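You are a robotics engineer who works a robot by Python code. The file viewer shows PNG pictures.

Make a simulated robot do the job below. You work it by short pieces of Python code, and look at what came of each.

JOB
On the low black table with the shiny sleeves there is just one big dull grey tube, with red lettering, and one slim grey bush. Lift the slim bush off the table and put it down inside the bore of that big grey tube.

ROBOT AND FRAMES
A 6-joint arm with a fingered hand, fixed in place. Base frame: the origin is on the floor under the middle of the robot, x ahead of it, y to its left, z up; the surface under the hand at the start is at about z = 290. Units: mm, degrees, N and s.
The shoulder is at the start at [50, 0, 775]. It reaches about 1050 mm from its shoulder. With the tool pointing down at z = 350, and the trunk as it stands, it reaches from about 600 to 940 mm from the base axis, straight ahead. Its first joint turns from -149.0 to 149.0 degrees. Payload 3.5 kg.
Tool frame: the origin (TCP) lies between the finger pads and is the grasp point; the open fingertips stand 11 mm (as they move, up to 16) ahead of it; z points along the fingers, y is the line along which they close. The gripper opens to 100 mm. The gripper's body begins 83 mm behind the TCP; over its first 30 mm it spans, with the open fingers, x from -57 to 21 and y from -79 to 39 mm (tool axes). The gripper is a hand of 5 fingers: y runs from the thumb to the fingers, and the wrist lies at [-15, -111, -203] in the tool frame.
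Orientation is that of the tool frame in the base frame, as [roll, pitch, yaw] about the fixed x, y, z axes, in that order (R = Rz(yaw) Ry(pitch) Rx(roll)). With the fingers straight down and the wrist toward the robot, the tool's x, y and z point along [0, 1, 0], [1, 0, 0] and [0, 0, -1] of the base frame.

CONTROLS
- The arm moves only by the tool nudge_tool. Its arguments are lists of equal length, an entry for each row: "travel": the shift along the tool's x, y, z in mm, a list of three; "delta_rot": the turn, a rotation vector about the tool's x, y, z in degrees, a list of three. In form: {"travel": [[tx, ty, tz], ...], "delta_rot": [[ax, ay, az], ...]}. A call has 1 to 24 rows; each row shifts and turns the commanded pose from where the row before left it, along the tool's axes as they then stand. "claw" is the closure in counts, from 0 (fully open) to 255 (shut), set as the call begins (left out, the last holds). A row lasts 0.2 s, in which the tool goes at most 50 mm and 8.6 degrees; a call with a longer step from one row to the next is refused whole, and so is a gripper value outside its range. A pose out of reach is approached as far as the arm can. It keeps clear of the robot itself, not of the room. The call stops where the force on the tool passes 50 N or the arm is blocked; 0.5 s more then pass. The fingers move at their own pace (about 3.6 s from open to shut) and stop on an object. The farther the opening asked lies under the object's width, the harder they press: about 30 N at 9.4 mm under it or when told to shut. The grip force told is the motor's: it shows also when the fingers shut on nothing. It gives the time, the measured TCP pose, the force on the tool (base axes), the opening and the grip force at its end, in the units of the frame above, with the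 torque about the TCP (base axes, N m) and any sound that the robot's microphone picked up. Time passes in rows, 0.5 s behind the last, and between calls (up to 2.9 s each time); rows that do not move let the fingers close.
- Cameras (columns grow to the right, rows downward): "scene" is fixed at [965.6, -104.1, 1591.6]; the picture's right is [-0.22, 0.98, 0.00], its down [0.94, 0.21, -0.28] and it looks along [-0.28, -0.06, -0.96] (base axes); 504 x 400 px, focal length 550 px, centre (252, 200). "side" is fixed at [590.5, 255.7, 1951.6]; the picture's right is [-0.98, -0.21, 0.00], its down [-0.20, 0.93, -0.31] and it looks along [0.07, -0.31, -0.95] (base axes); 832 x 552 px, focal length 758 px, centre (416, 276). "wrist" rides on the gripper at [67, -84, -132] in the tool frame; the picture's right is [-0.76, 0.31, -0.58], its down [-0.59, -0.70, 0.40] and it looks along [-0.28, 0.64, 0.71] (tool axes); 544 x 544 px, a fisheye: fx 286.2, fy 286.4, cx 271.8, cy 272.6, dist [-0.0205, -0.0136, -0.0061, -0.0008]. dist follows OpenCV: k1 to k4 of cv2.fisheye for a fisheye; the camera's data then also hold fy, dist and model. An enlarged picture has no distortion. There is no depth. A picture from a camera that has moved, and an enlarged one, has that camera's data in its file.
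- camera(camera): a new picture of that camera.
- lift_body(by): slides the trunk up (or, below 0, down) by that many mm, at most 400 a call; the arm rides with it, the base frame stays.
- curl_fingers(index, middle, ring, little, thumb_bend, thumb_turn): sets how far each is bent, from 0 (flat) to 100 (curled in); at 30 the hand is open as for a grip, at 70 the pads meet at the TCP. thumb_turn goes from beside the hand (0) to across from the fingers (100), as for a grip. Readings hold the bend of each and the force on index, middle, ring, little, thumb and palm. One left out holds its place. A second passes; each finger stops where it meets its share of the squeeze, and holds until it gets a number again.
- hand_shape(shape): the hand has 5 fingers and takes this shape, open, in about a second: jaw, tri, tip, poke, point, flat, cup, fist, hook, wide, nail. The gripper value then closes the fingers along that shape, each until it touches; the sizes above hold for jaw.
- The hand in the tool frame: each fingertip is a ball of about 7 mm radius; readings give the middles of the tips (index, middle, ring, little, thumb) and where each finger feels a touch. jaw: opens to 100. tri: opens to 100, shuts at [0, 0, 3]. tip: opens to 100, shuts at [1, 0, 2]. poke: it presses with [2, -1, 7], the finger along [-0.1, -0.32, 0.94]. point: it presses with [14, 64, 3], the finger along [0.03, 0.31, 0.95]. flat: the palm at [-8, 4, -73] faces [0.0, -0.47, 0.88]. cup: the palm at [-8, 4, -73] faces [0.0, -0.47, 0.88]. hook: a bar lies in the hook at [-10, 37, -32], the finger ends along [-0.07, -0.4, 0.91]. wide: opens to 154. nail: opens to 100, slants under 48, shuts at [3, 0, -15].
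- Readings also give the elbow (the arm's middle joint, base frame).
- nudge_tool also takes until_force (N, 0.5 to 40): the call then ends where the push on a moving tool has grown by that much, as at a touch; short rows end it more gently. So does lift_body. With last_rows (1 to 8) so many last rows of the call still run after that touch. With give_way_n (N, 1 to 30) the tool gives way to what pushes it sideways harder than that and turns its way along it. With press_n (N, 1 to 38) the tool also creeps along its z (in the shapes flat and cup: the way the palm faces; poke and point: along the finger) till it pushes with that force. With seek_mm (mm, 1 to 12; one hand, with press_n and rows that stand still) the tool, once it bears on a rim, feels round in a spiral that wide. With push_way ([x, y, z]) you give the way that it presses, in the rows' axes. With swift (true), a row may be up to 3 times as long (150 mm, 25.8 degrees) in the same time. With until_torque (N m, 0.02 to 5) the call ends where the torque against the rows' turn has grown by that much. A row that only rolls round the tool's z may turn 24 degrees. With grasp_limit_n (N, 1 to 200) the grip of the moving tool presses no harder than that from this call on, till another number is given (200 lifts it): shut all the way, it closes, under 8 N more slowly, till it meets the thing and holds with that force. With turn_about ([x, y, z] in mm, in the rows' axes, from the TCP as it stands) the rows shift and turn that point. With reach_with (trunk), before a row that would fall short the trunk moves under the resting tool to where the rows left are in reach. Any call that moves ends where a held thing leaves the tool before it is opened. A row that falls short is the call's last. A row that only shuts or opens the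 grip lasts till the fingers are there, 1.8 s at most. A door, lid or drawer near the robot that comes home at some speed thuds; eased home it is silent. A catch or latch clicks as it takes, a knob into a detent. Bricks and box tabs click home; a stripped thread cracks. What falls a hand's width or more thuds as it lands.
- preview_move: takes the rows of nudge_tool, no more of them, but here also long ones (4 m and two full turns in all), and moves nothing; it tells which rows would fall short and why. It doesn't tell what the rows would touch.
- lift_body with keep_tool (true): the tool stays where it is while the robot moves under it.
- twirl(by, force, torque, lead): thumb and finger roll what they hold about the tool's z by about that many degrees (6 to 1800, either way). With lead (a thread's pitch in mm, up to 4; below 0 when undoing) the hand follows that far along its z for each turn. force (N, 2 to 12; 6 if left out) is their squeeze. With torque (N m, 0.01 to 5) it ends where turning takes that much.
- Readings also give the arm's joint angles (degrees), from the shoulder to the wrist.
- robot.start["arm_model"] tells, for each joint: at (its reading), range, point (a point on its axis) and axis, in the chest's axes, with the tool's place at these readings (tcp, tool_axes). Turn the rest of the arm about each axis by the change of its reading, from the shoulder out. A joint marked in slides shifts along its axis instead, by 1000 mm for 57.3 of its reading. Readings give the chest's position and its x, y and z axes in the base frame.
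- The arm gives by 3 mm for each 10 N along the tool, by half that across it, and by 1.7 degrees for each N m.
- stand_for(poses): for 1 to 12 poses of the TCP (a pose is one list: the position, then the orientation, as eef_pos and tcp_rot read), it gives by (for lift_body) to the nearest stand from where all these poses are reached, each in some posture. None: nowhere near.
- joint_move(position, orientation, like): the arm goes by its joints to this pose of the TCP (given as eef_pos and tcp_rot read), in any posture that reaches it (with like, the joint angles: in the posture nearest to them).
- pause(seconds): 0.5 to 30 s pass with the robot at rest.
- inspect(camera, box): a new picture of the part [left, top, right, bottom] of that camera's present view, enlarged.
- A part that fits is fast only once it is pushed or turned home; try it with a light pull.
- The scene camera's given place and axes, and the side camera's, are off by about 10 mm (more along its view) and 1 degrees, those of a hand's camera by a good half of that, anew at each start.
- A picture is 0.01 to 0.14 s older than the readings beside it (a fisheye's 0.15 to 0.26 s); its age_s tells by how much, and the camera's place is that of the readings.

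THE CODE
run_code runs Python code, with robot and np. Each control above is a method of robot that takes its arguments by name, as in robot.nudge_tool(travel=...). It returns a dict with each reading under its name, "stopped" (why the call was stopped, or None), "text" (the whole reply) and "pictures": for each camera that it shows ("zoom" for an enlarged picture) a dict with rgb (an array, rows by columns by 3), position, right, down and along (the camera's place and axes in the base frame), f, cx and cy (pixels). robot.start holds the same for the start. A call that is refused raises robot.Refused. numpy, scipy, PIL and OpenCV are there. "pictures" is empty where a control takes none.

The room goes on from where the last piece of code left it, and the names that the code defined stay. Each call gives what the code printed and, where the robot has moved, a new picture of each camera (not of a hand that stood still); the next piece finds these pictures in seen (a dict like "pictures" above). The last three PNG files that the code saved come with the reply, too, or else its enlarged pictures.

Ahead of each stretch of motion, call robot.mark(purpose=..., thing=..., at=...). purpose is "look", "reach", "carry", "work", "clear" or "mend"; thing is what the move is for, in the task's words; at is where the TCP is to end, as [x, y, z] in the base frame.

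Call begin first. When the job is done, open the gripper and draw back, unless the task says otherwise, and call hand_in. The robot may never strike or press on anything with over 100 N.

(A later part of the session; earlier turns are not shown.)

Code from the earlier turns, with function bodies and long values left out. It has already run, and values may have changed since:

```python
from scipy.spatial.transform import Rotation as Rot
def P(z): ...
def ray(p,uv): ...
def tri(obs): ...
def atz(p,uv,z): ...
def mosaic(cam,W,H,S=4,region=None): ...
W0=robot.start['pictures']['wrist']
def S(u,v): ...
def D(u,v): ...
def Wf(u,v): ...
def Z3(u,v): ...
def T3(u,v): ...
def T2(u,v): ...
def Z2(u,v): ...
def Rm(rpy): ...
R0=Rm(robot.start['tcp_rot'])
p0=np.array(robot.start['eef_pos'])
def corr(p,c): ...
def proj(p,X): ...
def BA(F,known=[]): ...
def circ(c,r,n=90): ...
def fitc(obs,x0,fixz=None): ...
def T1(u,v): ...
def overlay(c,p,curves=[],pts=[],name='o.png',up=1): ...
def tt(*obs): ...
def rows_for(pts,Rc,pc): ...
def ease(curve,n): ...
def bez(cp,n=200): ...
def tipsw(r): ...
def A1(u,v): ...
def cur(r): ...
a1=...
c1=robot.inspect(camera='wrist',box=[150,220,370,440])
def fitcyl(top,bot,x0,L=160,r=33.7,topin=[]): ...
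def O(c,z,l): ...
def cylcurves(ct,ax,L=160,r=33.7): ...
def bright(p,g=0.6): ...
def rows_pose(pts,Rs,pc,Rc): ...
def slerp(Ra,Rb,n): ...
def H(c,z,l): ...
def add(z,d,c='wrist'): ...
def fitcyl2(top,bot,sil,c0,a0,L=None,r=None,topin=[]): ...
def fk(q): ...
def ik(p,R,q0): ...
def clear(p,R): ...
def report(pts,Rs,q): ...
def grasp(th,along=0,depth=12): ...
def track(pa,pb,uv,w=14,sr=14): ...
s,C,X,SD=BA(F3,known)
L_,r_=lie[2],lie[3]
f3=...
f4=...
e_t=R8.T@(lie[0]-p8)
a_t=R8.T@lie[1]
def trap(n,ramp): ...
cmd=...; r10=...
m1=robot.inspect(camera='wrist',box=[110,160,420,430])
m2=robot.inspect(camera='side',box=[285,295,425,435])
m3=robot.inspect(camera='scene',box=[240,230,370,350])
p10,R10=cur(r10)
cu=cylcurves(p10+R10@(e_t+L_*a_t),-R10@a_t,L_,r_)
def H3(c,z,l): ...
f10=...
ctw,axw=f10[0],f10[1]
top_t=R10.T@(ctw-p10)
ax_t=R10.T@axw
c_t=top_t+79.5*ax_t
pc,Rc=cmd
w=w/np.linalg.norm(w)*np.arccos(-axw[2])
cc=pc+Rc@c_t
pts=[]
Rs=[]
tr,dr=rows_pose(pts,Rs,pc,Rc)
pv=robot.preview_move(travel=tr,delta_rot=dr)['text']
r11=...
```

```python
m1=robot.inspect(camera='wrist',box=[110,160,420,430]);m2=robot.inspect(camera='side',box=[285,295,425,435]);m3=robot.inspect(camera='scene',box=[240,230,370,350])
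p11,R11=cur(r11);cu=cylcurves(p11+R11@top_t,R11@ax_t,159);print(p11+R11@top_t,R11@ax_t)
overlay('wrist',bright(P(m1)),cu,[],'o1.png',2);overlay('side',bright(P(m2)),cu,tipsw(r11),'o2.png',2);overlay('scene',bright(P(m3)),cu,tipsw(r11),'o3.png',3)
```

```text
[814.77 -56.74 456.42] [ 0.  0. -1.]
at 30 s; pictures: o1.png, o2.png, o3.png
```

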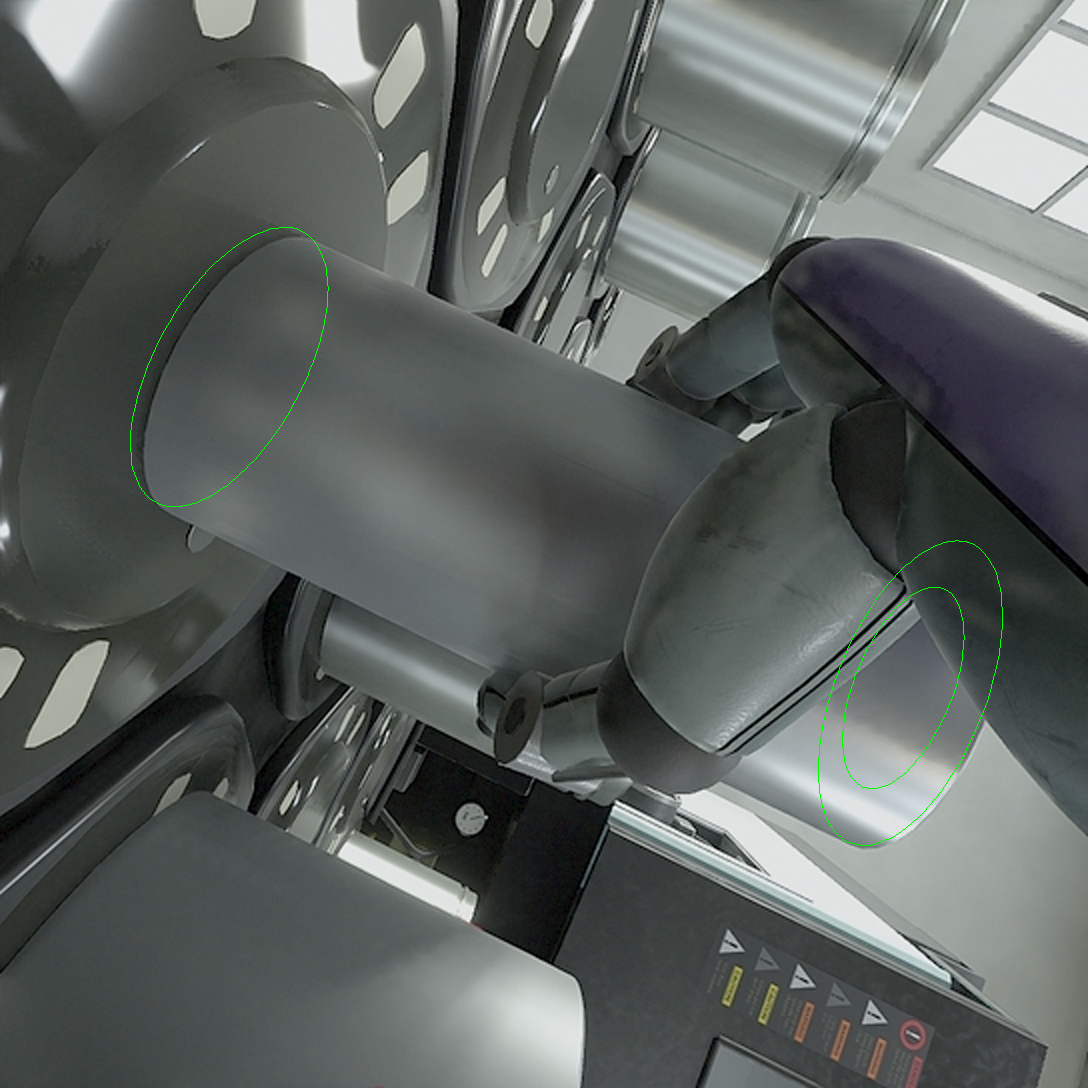

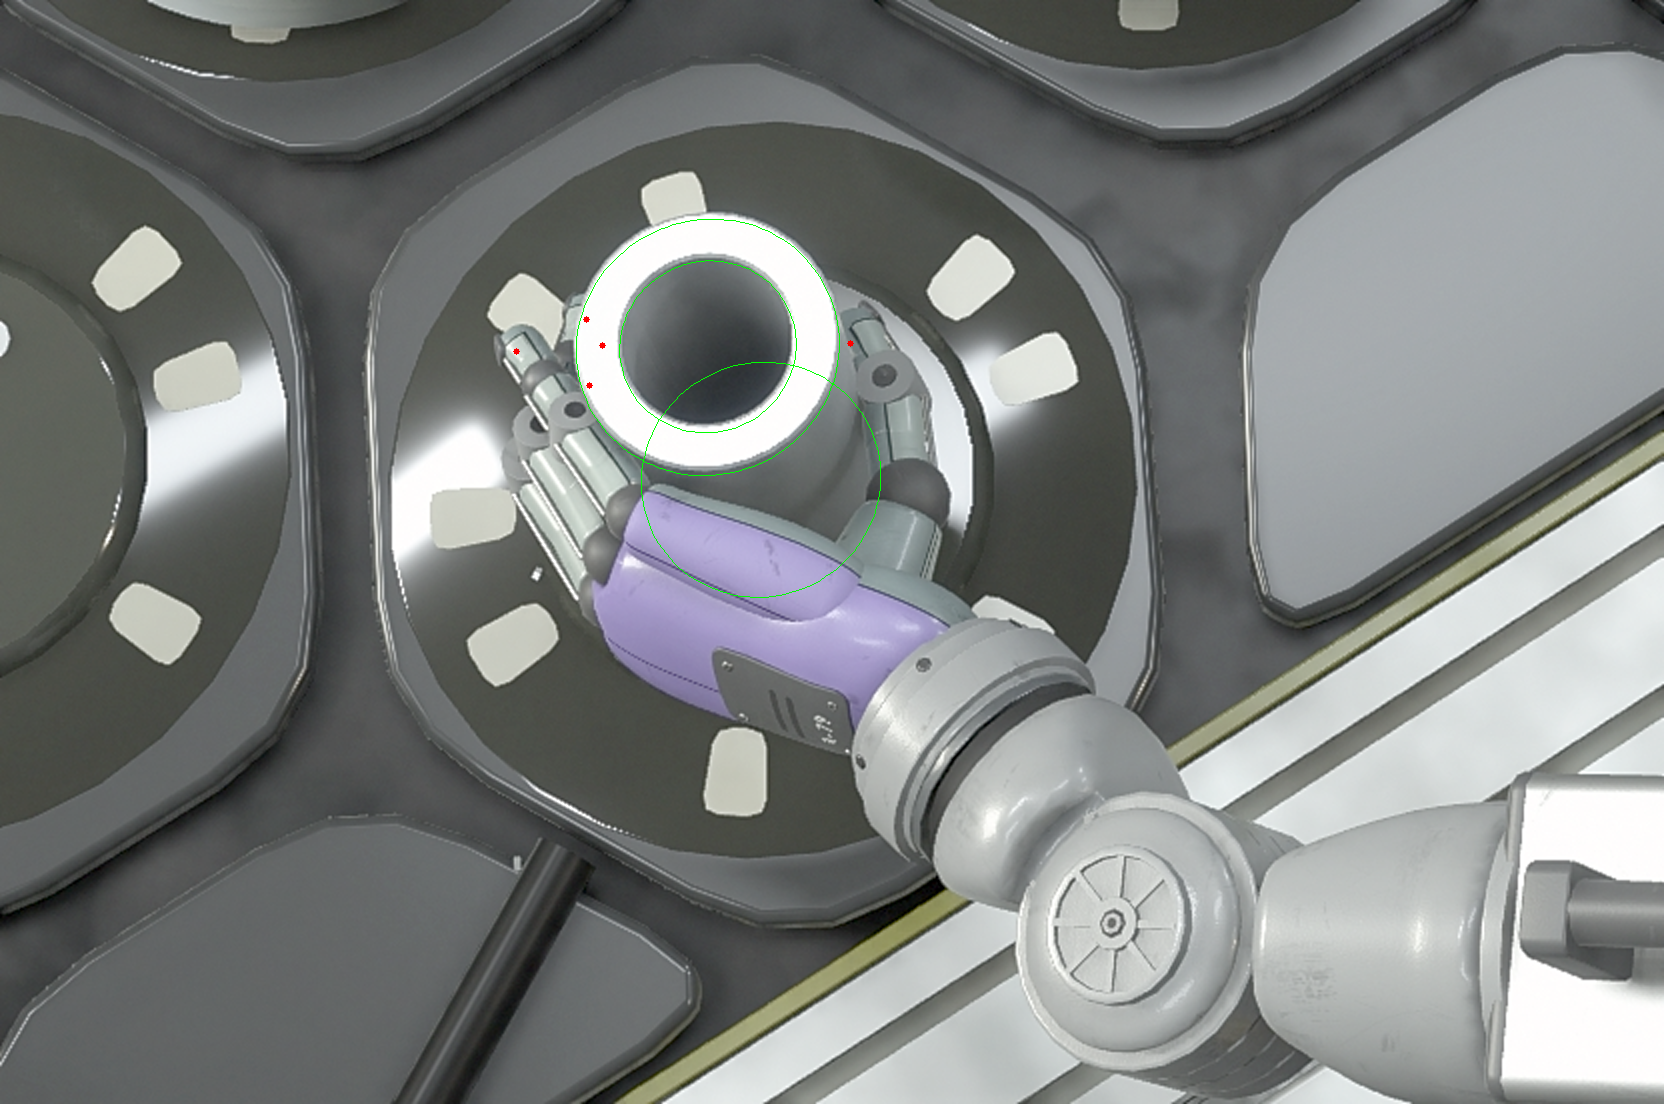

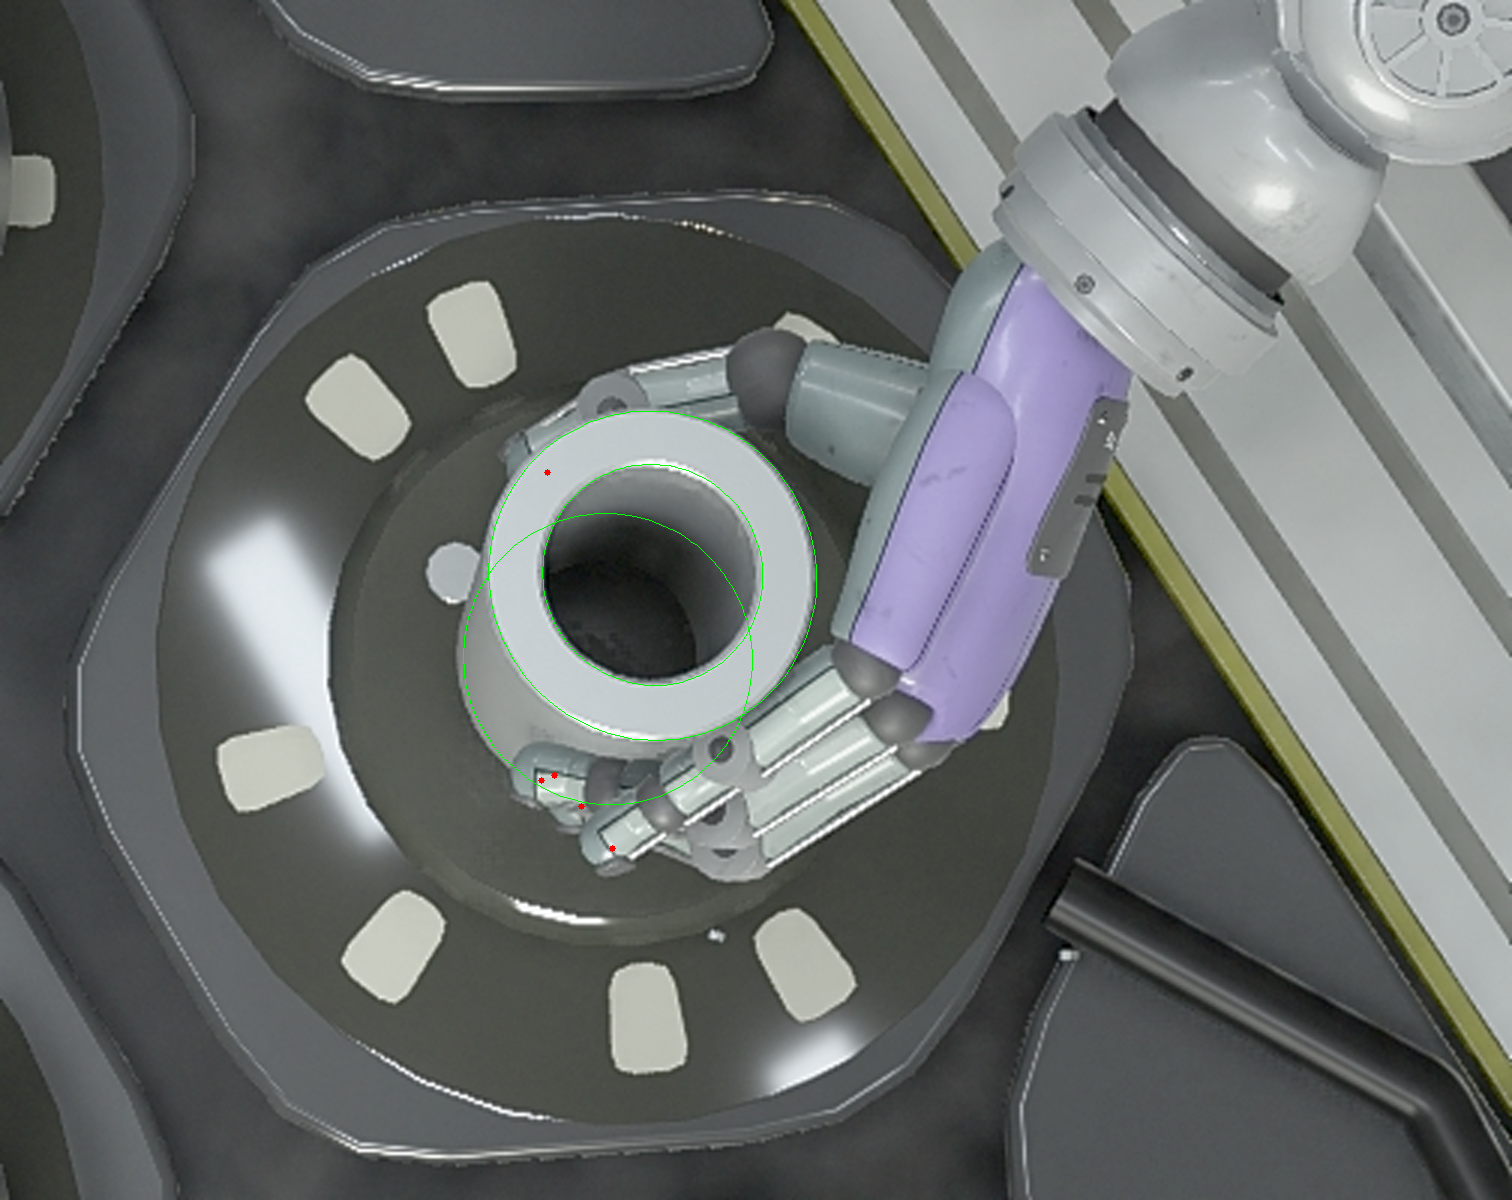

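```python
caps=[((11,18,-82),(8,39,-40),9),((8,39,-40),(6.3,55,0),8.5),((-11,22,-78),(-11,52,-41),9),((-11,52,-41),(-11,57,4),8.5),((-33,18,-82),(-30,43,-42),9),((-30,43,-42),(-27.6,57.7,0),8.5),
((-48,13,-88),(-46,35,-55),9),((-46,35,-55),(-43,53,-21),8.5),((8,-28,-95),(3,-52,-60),14),((3,-52,-60),(0,-61,-26),11),((0,-61,-26),(0,-58,2),9)]
for x in (-50,-30,-10,10): caps.append(((x,13,-82),(x,-45,-113),12))
CP=np.vstack([np.linspace(a_,b_,8) for a_,b_,r in caps]);CR=np.repeat([r for _,_,r in caps],8)
BT=np.array([815.0,-57.8,458.5])
def cb(p,R):
    W=p+CP@R.T;d1_=np.hypot(W[:,0]-BT[0],W[:,1]-BT[1])-33.5;dz=W[:,2]-BT[2]
    d=np.where((d1_>0)&(dz>0),np.hypot(d1_,dz),np.maximum(d1_,dz))-CR
    return round(d.min(),1),int(d.argmin())//8,'thumb',round(d[64:88].min(),1)
pc,Rc=cur(r11)
az=10;beta=np.radians(3.0)
y2=np.array([np.cos(np.radians(az)),np.sin(np.radians(az)),0]);dn=np.array([0,0,-1.])
Rtop=np.c_[np.cross(y2,dn),y2,dn]@Rot.from_rotvec([beta,0,0]).as_matrix()
print('axis in tool',Rtop.T@dn)
T0=Rc.T@(BT-pc);TE=np.array([-2.0,-1.0,-30.])
print(T0,cb(pc,Rc))
rv=Rot.from_matrix(Rc.T@Rtop).as_rotvec()
n=15;ts=trap(n,3)
curve=bez([T0,T0+[-5,-7,12],[-35,-10,-14],[-8,-11,-17],[-2,-7,-23],TE],1001)
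pts=[];Rs=[]
for t in ts:
    R=Rc@Rot.from_rotvec(rv*t**1.25).as_matrix();T=curve[int(round(t*1000))];pts.append(BT-R@T);Rs.append(R);print(T,cb(pts[-1],R))
report(pts[::2],Rs[::2],r11['joint angles'])
tr,dr=rows_pose(pts,Rs,pc,Rc);print(np.linalg.norm(dr,axis=1).max())
print(robot.preview_move(travel=tr,delta_rot=dr)['text'])
```

```text
axis in tool [0.   0.05 1.  ]
[-66.84  -5.52 -39.75] (np.float64(2.5), 6, 'thumb', np.float64(15.7))
[-67.2   -6.28 -38.36] (np.float64(4.1), 6, 'thumb', np.float64(14.7))
[-66.73  -7.52 -35.58] (np.float64(6.8), 6, 'thumb', np.float64(12.8))
[-63.6   -8.84 -31.56] (np.float64(9.7), 6, 'thumb', np.float64(10.5))
[-57.31  -9.75 -27.41] (np.float64(9.2), 10, 'thumb', np.float64(9.2))
[-49.14 -10.18 -24.01] (np.float64(8.5), 10, 'thumb', np.float64(8.5))
[-40.28 -10.24 -21.58] (np.float64(8.0), 10, 'thumb', np.float64(8.0))
[-31.33 -10.02 -20.14] (np.float64(7.6), 10, 'thumb', np.float64(7.6))
[-23.14  -9.55 -19.69] (np.float64(7.4), 10, 'thumb', np.float64(7.4))
[-15.97  -8.79 -20.13] (np.float64(7.7), 10, 'thumb', np.float64(7.7))
[-10.29  -7.76 -21.33] (np.float64(8.6), 10, 'thumb', np.float64(8.6))
[ -6.1   -6.39 -23.16] (np.float64(9.3), 1, 'thumb', np.float64(10.1))
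[ -3.49  -4.7  -25.43] (np.float64(6.6), 1, 'thumb', np.float64(11.6))
[ -2.33  -2.97 -27.64] (np.float64(4.2), 1, 'thumb', np.float64(12.8))
[ -2.03  -1.68 -29.2 ] (np.float64(2.6), 1, 'thumb', np.float64(13.7))
[ -2.  -1. -30.] (np.float64(1.8), 1, 'thumb', np.float64(14.2))
[819. -66. 381.] [ -7.  64.   0.  12. -90. -37.  28.] ((124, 'tube', 13), 353, 22)
[819. -54. 387.] [ -7.  66.   0.  12. -82. -36.  24.] ((133, 'S3', 9), 370, 3)
[819. -45. 404.] [ -6.  69.   0.  11. -66. -35.  15.] ((137, 'S3', 9), 389, 3)
[821. -46. 422.] [ -4.  73.   0.  11. -47. -35.   3.] ((131, 'S3', 9), 407, 3)
[822. -52. 433.] [ -1.  76.  -0.  11. -27. -36.  -8.] ((119, 'S3', 12), 419, 3)
[821. -58. 434.] [  3.  77.   0.  11.  -8. -40. -17.] ((107, 'S3', 12), 422, 3)
[817. -58. 431.] [  6.  78.   0.  12.   7. -44. -23.] ((102, 'S3', 12), 417, 6)
[814. -56. 428.] [  8.  78.   0.  12.  14. -46. -24.] ((103, 'S3', 12), 414, 6)
6.57918273952016
every row is in reach
fingertips at the last pose, as now bent (base frame): [[852.0, -44.0, 422.0], [849.0, -62.0, 422.0], [853.0, -78.0, 425.0], [872.0, -91.0, 443.0], [782.0, -63.0, 427.0]]
at 30 s; pictures: scene, wrist, side
```

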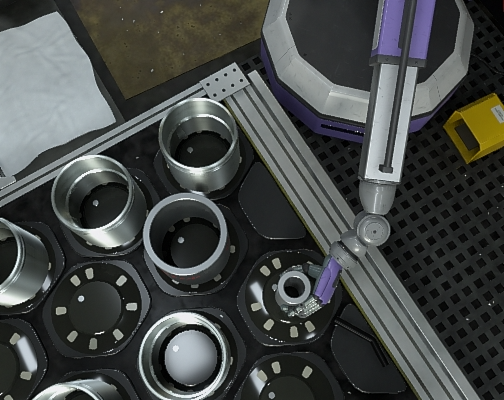

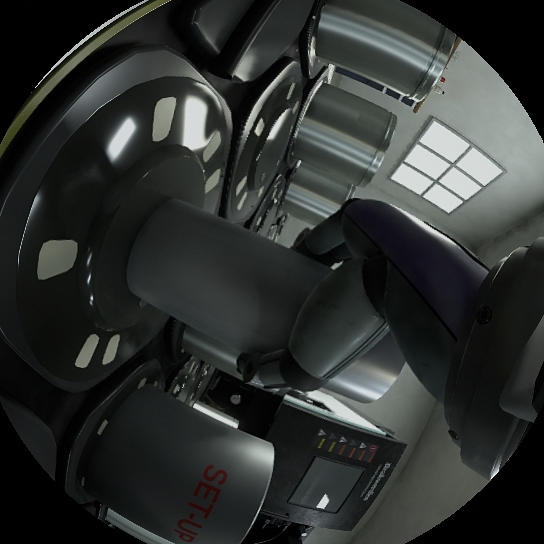

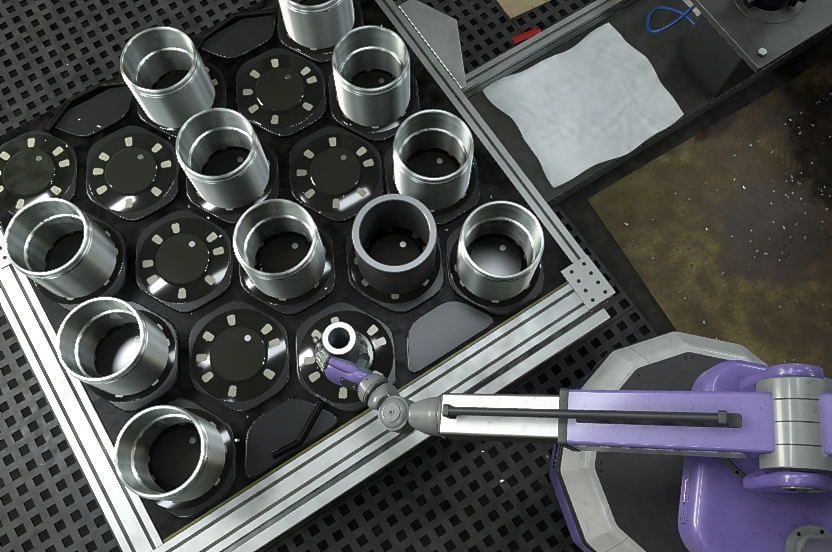

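```python
robot.mark(purpose='mend',thing='slim grey bush',at=(BT-Rtop@TE).round(1).tolist())
r12=robot.nudge_tool(travel=[[0,0,0]],delta_rot=[[0,0,0]],claw=0);print(r12['text'])
if r12['gripper_width']>85 and max(r12['finger forces'])<1.0:
    pc,Rc=cur(r12);T0=Rc.T@(BT-pc);rv=Rot.from_matrix(Rc.T@Rtop).as_rotvec()
    curve=bez([T0,T0+[-5,-7,12],[-35,-9,-14],[-8,-10,-17],[-2,-7,-21],[-2,-4,-26]],1001)
    pts=[];Rs=[]
    for t in trap(15,3):
        R=Rc@Rot.from_rotvec(rv*t**1.25).as_matrix();pts.append(BT-R@curve[int(round(t*1000))]);Rs.append(R)
    tr,dr=rows_pose(pts,Rs,pc,Rc)
    r13=robot.nudge_tool(travel=tr,delta_rot=dr);print(r13['text']);cmd=(pts[-1],Rs[-1]);print(cmd[0])
```

```text
time: 31.5
eef_pos: [819.6, -68.3, 381.8]
tcp_rot: [-170.0, 67.2, 117.6]
wrist_force: [-0.6, -0.4, 0.1]
mean force: [0.23, 0.34, -1.41]
ft_torque: [0.01, 0.01, 0.0]
gripper_width: 99.6
grasp_force: 0.0
shape: jaw
bend: [30.0, 30.0, 30.0, 30.0, 28.0, 98.0]
finger forces: [0.1, 0.0, 0.0, 0.0, 0.0, 0.1]
fingertips: [[5.7, 56.6, -0.3], [-10.9, 57.5, 3.8], [-27.4, 56.9, 0.3], [-42.5, 54.2, -20.2], [0.0, -57.4, 2.5]]
joint angles: [-6.5, 63.8, 0.0, 11.8, -91.0, -37.0, 28.0]
elbow: [574.9, 60.6, 514.1]
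joints allow a turn about the tool's z of: [90.0, -100.0]
trunk travel left (down, up): [-270.0, 440.0]
chest position: [0.7, 1.5, 782.7]
chest axes: [[1.0, 0.0, -0.0009], [0.0, 1.0, -0.0008], [0.0009, 0.0008, 1.0]]
time: 34.8
eef_pos: [817.9, -58.4, 432.8]
tcp_rot: [-177.2, 0.4, 100.4]
wrist_force: [0.0, -0.4, 0.3]
ft_torque: [-0.01, -0.01, 0.0]
gripper_width: 99.7
grasp_force: 0.0
shape: jaw
bend: [30.0, 30.0, 29.0, 30.0, 28.0, 98.0]
finger forces: [0.1, 0.0, 0.0, 0.0, 0.1, 0.0]
fingertips: [[5.7, 56.6, -0.3], [-10.9, 57.5, 3.8], [-27.3, 58.1, 1.3], [-42.5, 54.2, -20.2], [0.0, -57.4, 2.5]]
joint angles: [7.6, 78.1, 0.0, 12.1, 13.5, -45.9, -24.7]
elbow: [621.6, -77.2, 653.4]
joints allow a turn about the tool's z of: [120.0, -70.0]
trunk travel left (down, up): [-270.0, 440.0]
chest position: [0.8, 1.2, 782.7]
chest axes: [[1.0, 0.0, -0.001], [0.0, 1.0, -0.0004], [0.001, 0.0004, 1.0]]
[817.25 -55.37 432.33]
at 35 s; pictures: scene, wrist, side
```

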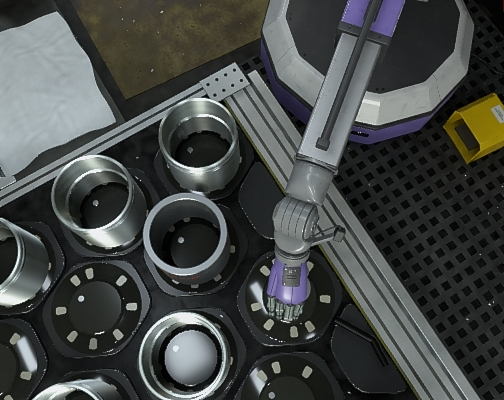

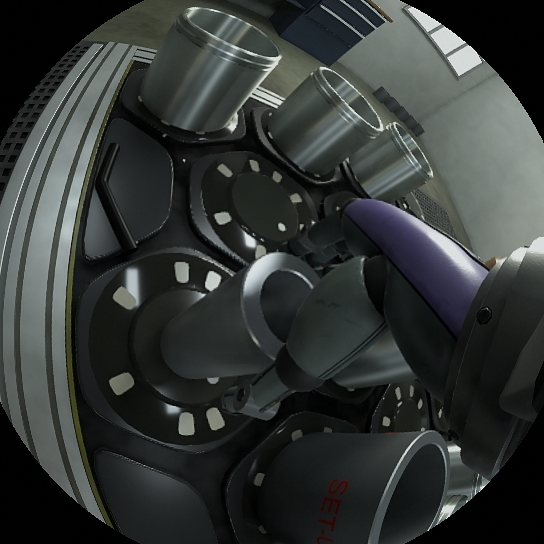

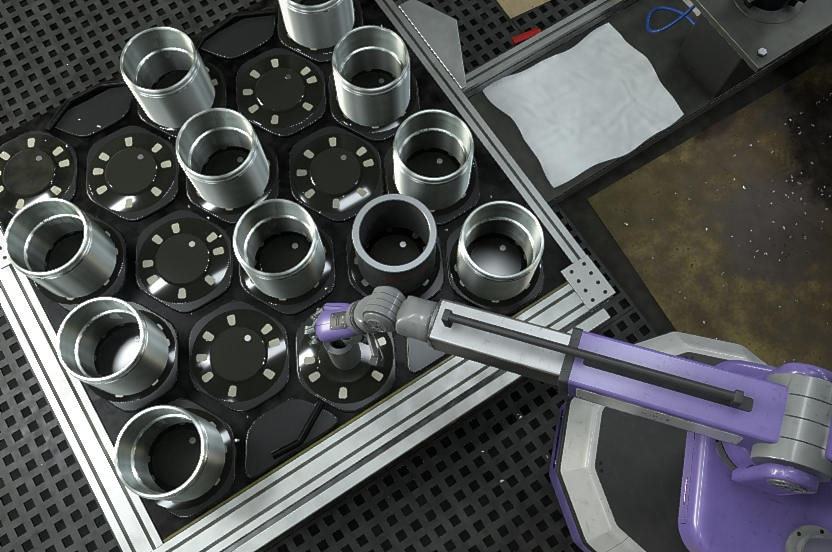

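```python
n1=robot.inspect(camera='wrist',box=[150,220,370,440]);n2=robot.inspect(camera='side',box=[280,280,420,400]);n3=robot.inspect(camera='scene',box=[235,240,355,360])
cu=cylcurves(BT,dn,159)
overlay('wrist',bright(P(n1)),cu,tipsw(r13),'o1.png',2);overlay('side',bright(P(n2)),cu,tipsw(r13),'o2.png',2);overlay('scene',bright(P(n3)),cu,tipsw(r13),'o3.png',2)
```

```text
at 35 s; pictures: o1.png, o2.png, o3.png
```

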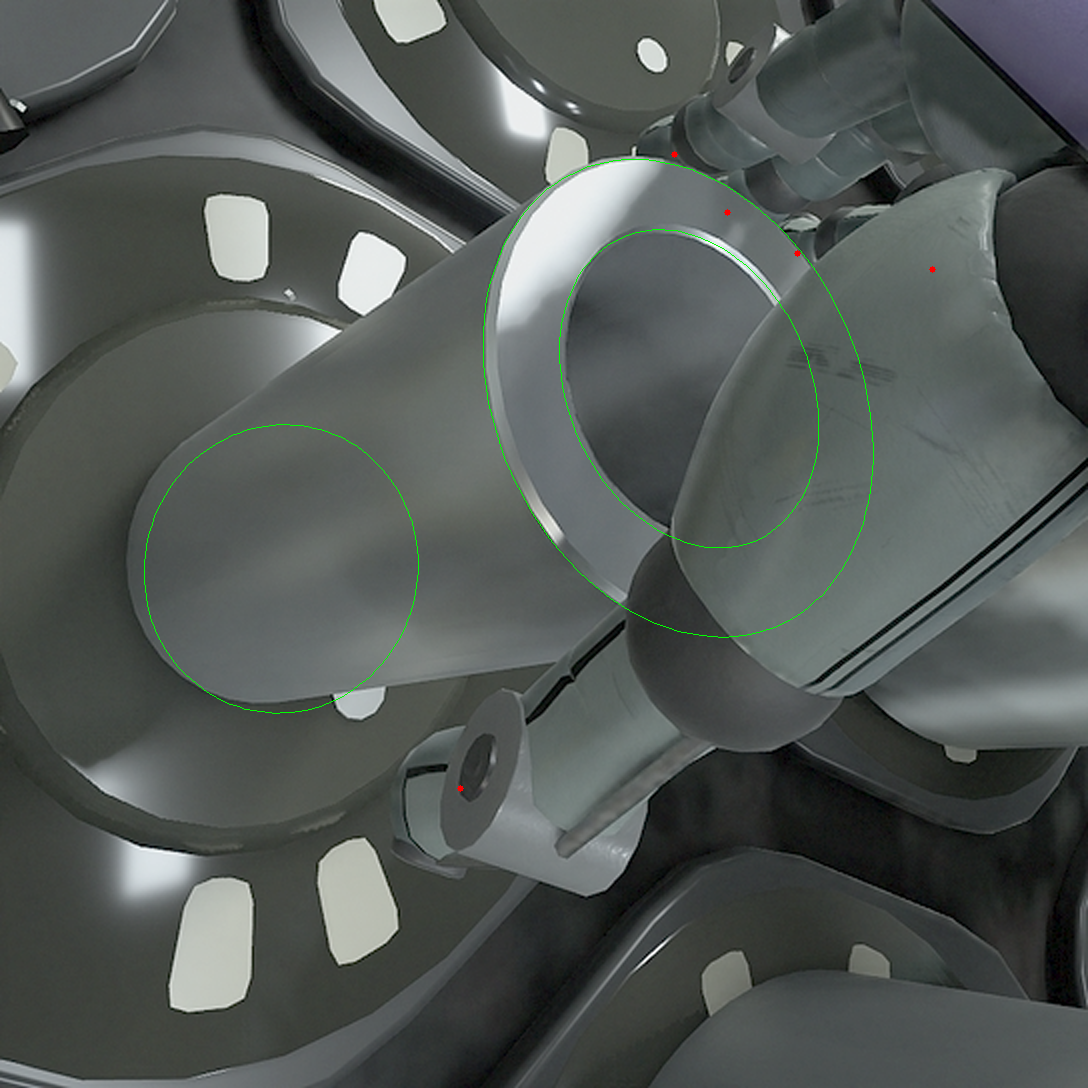

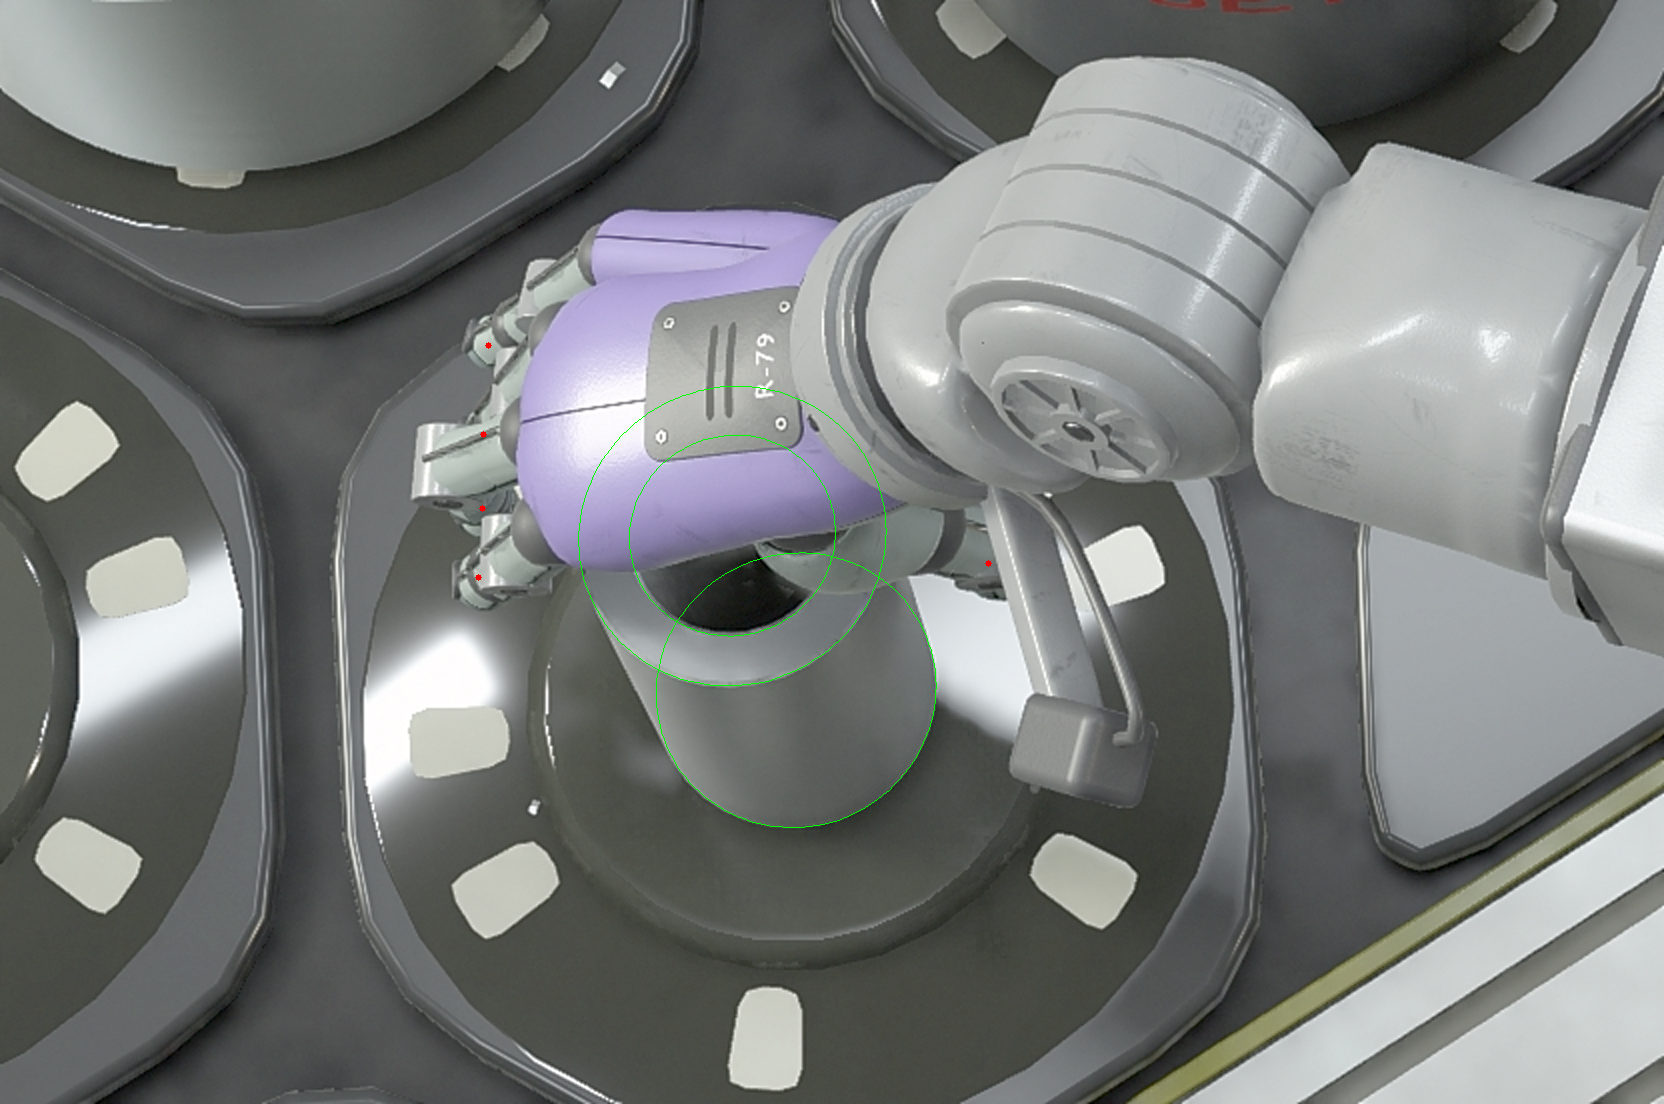

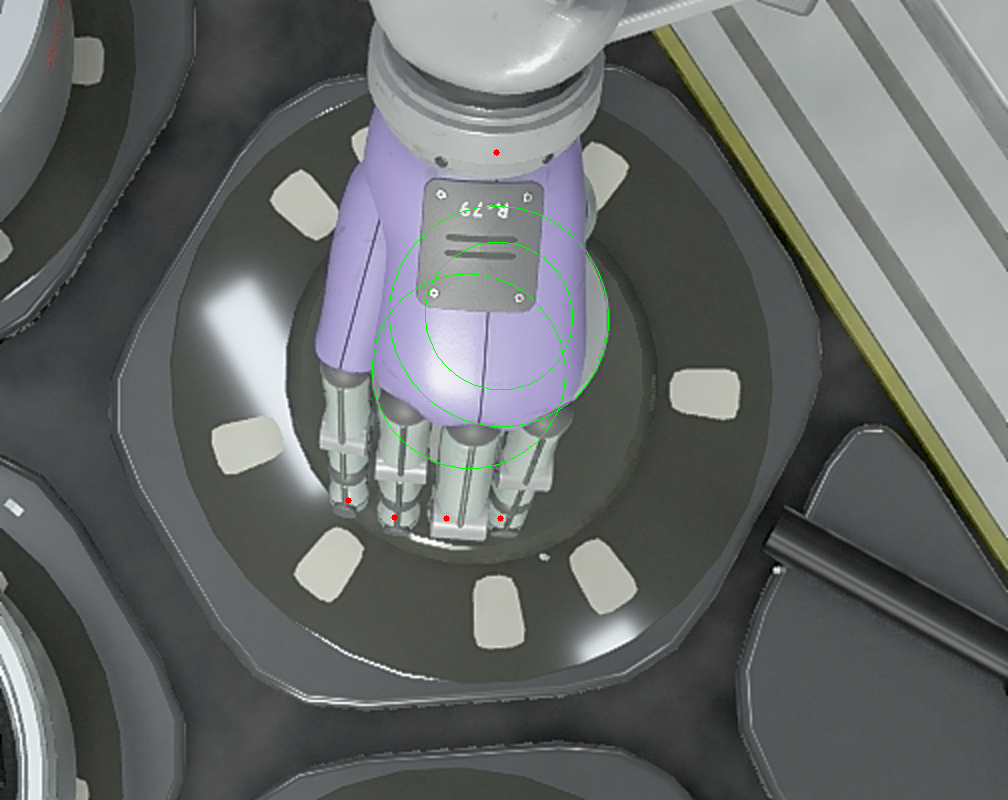

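```python
B0=np.array([W0['right'],W0['down'],W0['along']]).T;Rtc=R0.T@B0;ptc=R0.T@(W0['position']-p0)
def toolpose(p):
    B=np.array([p['right'],p['down'],p['along']]).T;R=Rot.from_matrix(B@np.linalg.inv(Rtc)).as_matrix();return p['position']-R@ptc,R
def inhand(f,z):
    p,R=toolpose(P(z));t=R.T@(f[0]-p);a_=R.T@f[1];print('tcp',p,Rot.from_matrix(R).as_euler('xyz',degrees=True),'top',t,'tilt',np.degrees(a_[:2]),'at tips',t+a_*(3-t[2])/a_[2],'err',round(f[4],2),'world',f[0],np.degrees(f[1][:2]));return t,a_
f13=fitcyl2(H('wrist',n1,[(487,350),(514,480),(560,549),(620,602),(520,222)]),H('wrist',n1,[(127,560),(152,480),(165,660)]),H('wrist',n1,[(345,330),(465,242),(510,210),(335,695),(550,663)]),BT,[0,0,-1],159,33.7,topin=H('wrist',n1,[(565,350),(600,470),(660,527)]))
inhand(f13,n1);inhand(f3,a1);inhand(f4,c1)
p,R=toolpose(P(n1));print(R.T@(BT-p))
# hand plate screws seen by the fixed cameras
for n,uv1,uv2 in (('s1',(441,194),(784,307)),('s2',(528,197),(781,423)),('s3',(433,293),(669,323)),('s4',(519,298),(661,437))):
    Xx,e=tri([(corr(P(n3),C['scene']),np.array(uv1)/2),(corr(P(n2),C['side']),np.array(uv2)/2)]);print(n,Xx-(p+R@R0.T@(X[n]-p0)),e)
```

```text
tcp [817.48 -57.65 431.43] [-177.28    0.38  100.24] top [  0.81  -4.6  -29.  ] tilt [1.81 2.89] at tips [ 1.83 -2.98  3.  ] err 0.5 world [814.14 -57.23 460.61] [-0.08  1.43]
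tcp [817.38 -50.75 429.65] [-179.46    0.03   89.85] top [ -6.29  -0.41 -30.44] tilt [-0.05  1.03] at tips [-6.32  0.19  3.  ] err 0.27 world [817.24 -57.02 460.1 ] [ 0.49 -0.08]
tcp [818.72 -50.95 460.74] [-179.96    0.08   89.99] top [-10.89  -0.31 -27.94] tilt [3.43 2.63] at tips [-9.03  1.11  3.  ] err 0.37 world [818.42 -61.81 488.69] [2.59 3.36]
[  0.12  -3.75 -26.92]
s1 [ 0.61  0.5  -0.93] [0.4, 0.4]
s2 [0.55 0.89 0.28] [0.3, 0.3]
s3 [ 0.88  0.37 -1.12] [0.3, 0.3]
s4 [ 0.78  0.57 -0.88] [0.3, 0.3]
at 35 s; pictures: none, as the robot has not moved
```

```python
tr=[[1.3,-1.3,1.2],[1.3,-1.3,1.2],[0,0,0]]
r14=robot.nudge_tool(travel=tr,delta_rot=[[0,0,0]]*3,claw=55);print(r14['text']);cmd=(cmd[0]+cmd[1]@np.sum(tr,0),cmd[1])
```

```text
time: 35.9
eef_pos: [813.6, -53.8, 429.7]
tcp_rot: [-177.2, 0.4, 100.5]
wrist_force: [0.7, 0.0, -0.4]
ft_torque: [0.0, 0.05, 0.01]
gripper_width: 77.7
grasp_force: 0.1
shape: jaw
bend: [40.0, 39.0, 39.0, 40.0, 39.0, 99.0]
finger forces: [0.7, 0.0, 0.2, 0.0, 0.1, 0.0]
fingertips: [[6.5, 43.7, 2.9], [-11.5, 46.4, 4.0], [-27.9, 46.7, 0.6], [-42.9, 46.4, -17.1], [0.1, -42.9, 3.6]]
touch: [[5.9, 31.0, -29.1], -, -, -, -]
joint angles: [7.3, 77.8, 0.0, 11.9, 13.4, -45.6, -24.5]
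elbow: [619.9, -74.3, 650.0]
joints allow a turn about the tool's z of: [120.0, -80.0]
trunk travel left (down, up): [-270.0, 440.0]
chest position: [0.8, 1.3, 782.7]
chest axes: [[1.0, 0.0, -0.0011], [0.0, 1.0, -0.0005], [0.0011, 0.0005, 1.0]]
at 36 s; pictures: scene, wrist, side
```

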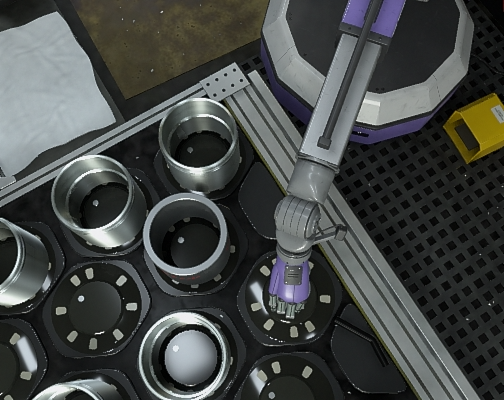

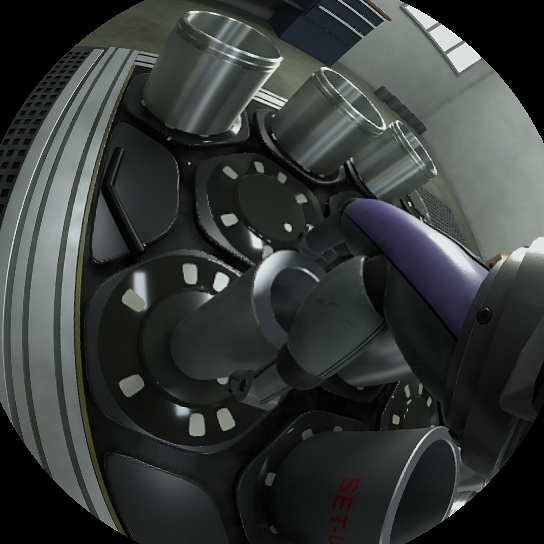

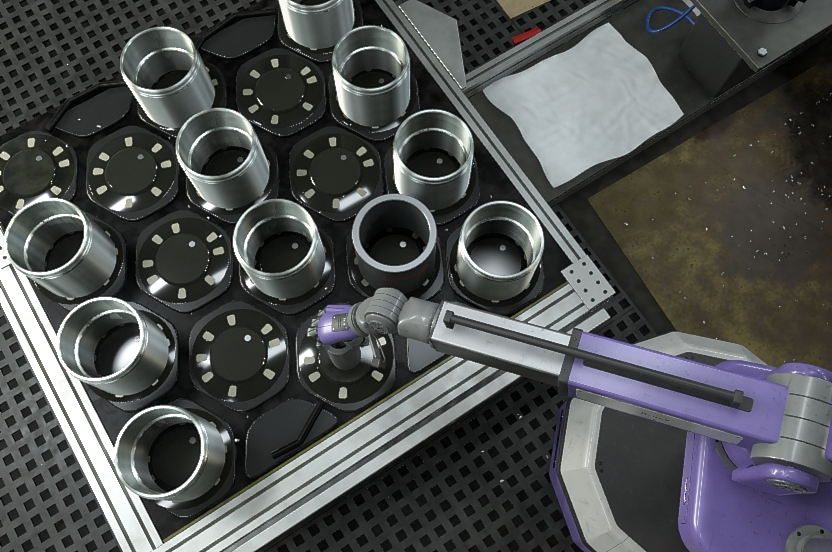

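```python
n4=robot.inspect(camera='wrist',box=[150,220,370,440]);n5=robot.inspect(camera='side',box=[280,280,420,400]);n6=robot.inspect(camera='scene',box=[235,240,355,360])
dd=[]
for n,uv1,uv2 in (('s1',(441,194),(784,307)),('s2',(528,197),(781,423)),('s3',(433,293),(669,323)),('s4',(519,298),(661,437))):
    u1=np.array(uv1)/2;u2=np.array(uv2)/2
    Xa,_=tri([(corr(P(n3),C['scene']),u1),(corr(P(n2),C['side']),u2)])
    Xb,_=tri([(corr(P(n6),C['scene']),track(P(n3),P(n6),u1)),(corr(P(n5),C['side']),track(P(n2),P(n5),u2))]);dd.append(Rtop.T@(Xb-Xa))
print(np.array(dd));p,R=toolpose(P(n4));print(R.T@(BT-p))
overlay('wrist',bright(P(n4)),cylcurves(BT,dn,159),tipsw(r14),'o1.png',2)
```

```text
[[ 3.16 -3.21  1.56]
 [ 3.15 -3.24  1.33]
 [ 3.24 -3.2   1.83]
 [ 3.22 -3.24  1.7 ]]
[ -2.86  -1.09 -29.37]
at 36 s; pictures: o1.png
```

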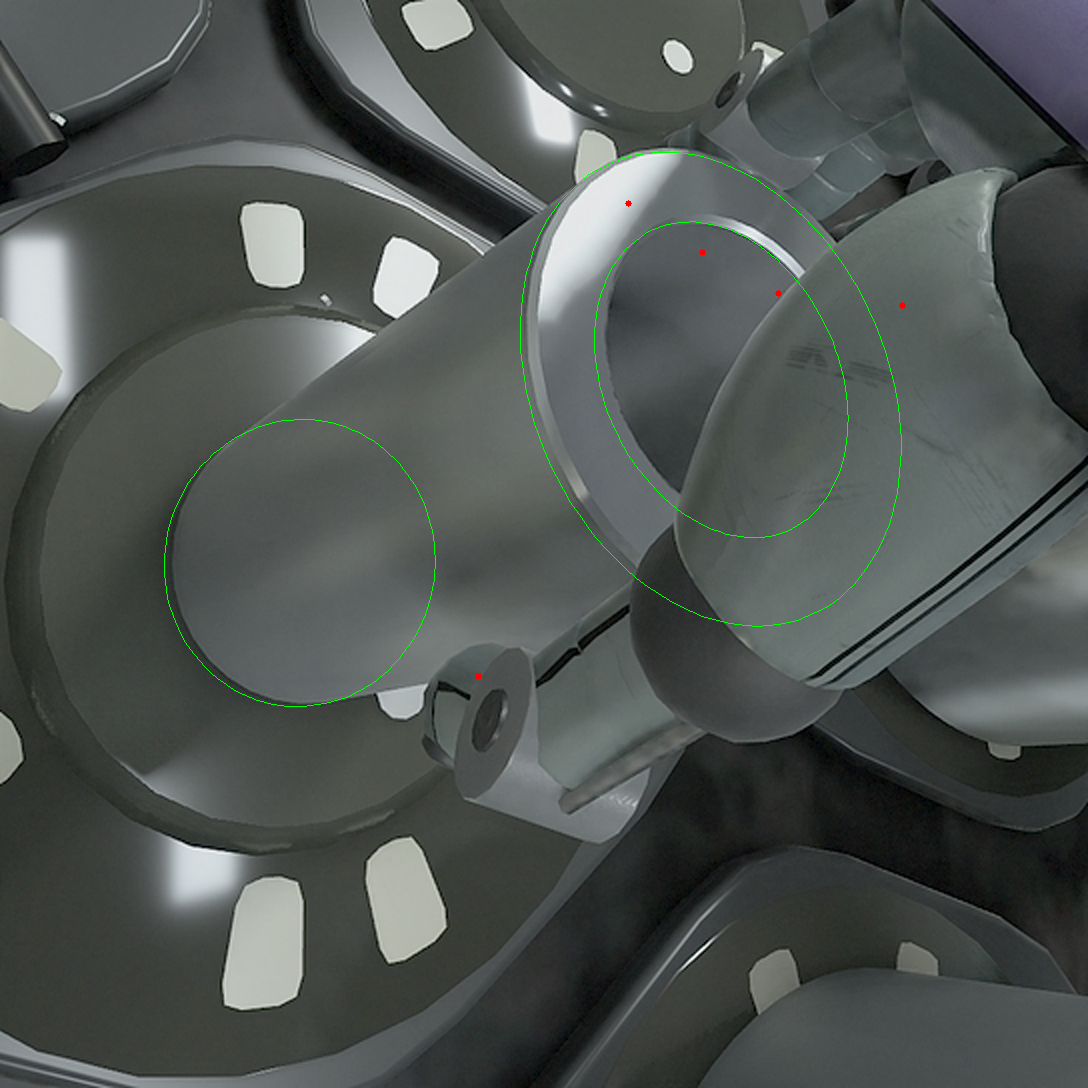

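```python
p,R=toolpose(P(n4))
Rn=np.c_[np.cross(y2,dn),y2,dn]@Rot.from_rotvec([np.radians(0.5),0,0]).as_matrix()
pn=BT-Rn@np.array([-2.7,-5.7,-29.])
tr,dr=rows_pose(ease([p,pn],2),slerp(R,Rn,2),p,R);print(tr,dr)
r15=robot.nudge_tool(travel=tr,delta_rot=dr);print(r15['eef_pos'],r15['tcp_rot'],r15['finger forces'],pn)
r16=robot.nudge_tool(travel=[[0,0,0]],delta_rot=[[0,0,0]],claw=255);print(r16['text'])
```

```text
[[0.024, 2.865, -0.317], [0.033, 2.871, -0.262]] [[-1.0938, 0.2429, 0.1415], [-1.0938, 0.2429, 0.1415]]
[820.1, -53.6, 430.3] [-179.2, 0.0, 99.8] [0.0, 0.1, 0.0, 0.0, 0.0, 0.0] [819.9  -54.2  429.45]
time: 38.7
eef_pos: [818.2, -54.2, 429.5]
tcp_rot: [-178.7, 0.0, 99.8]
wrist_force: [-2.9, -0.9, 2.4]
mean force: [-0.53, -0.33, 0.64]
ft_torque: [-0.07, 0.36, -0.07]
gripper_width: 51.3
grasp_force: 30.0
shape: jaw
bend: [49.0, 48.0, 55.0, 55.0, 48.0, 100.0]
finger forces: [19.0, 9.6, 0.8, 0.0, 31.8, 0.0]
fingertips: [[6.6, 31.7, 3.6], [-11.0, 33.8, 4.8], [-28.3, 25.8, 0.2], [-42.0, 27.4, -12.2], [-0.2, -40.4, 3.8]]
touch: [[5.5, 28.9, 4.6], [-9.3, 29.8, 4.0], [-25.5, 21.1, 0.5], -, [0.6, -35.5, 4.0]]
joint angles: [7.5, 77.6, 0.0, 11.9, 14.7, -44.0, -24.9]
elbow: [619.7, -73.3, 649.3]
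joints allow a turn about the tool's z of: [120.0, -80.0]
trunk travel left (down, up): [-270.0, 440.0]
chest position: [0.5, 1.2, 782.7]
chest axes: [[1.0, -0.0001, -0.0008], [0.0001, 1.0, -0.0004], [0.0008, 0.0004, 1.0]]
at 39 s; pictures: scene, wrist, side
```

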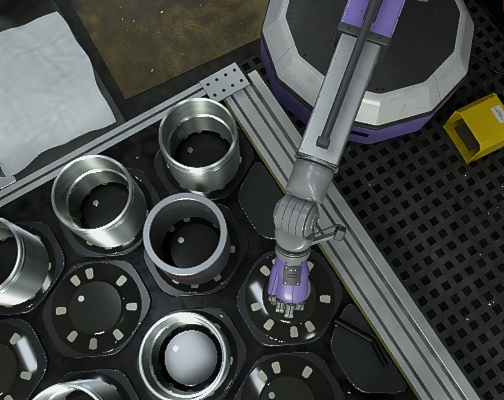

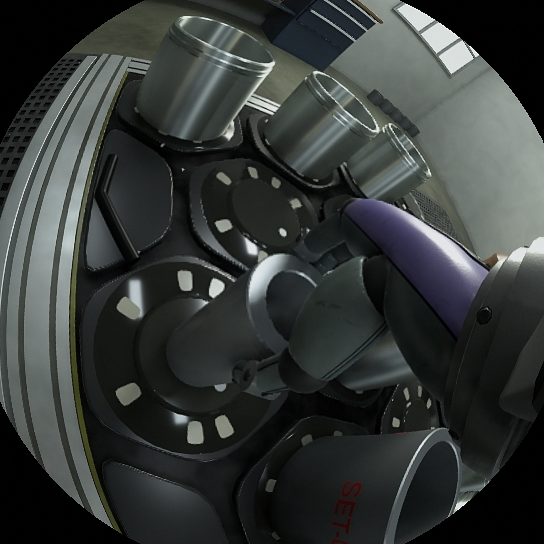

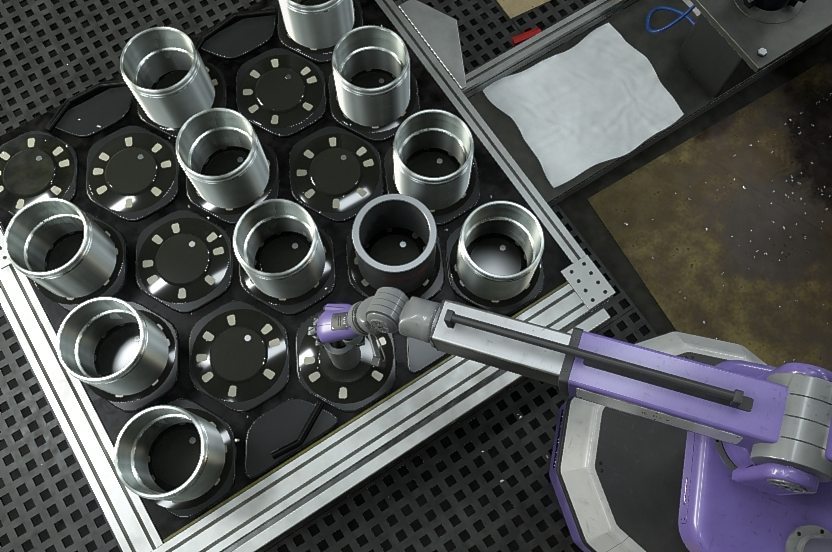

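```python
q1=robot.inspect(camera='wrist',box=[150,220,370,440])
p,R=toolpose(P(q1));print(p,R.T@(BT-p))
overlay('wrist',bright(P(q1)),cylcurves(BT,dn,159),tipsw(r16),'o1.png',2)
```

```text
[819.05 -55.51 430.69] [ -1.56  -4.92 -27.72]
at 39 s; pictures: o1.png
```

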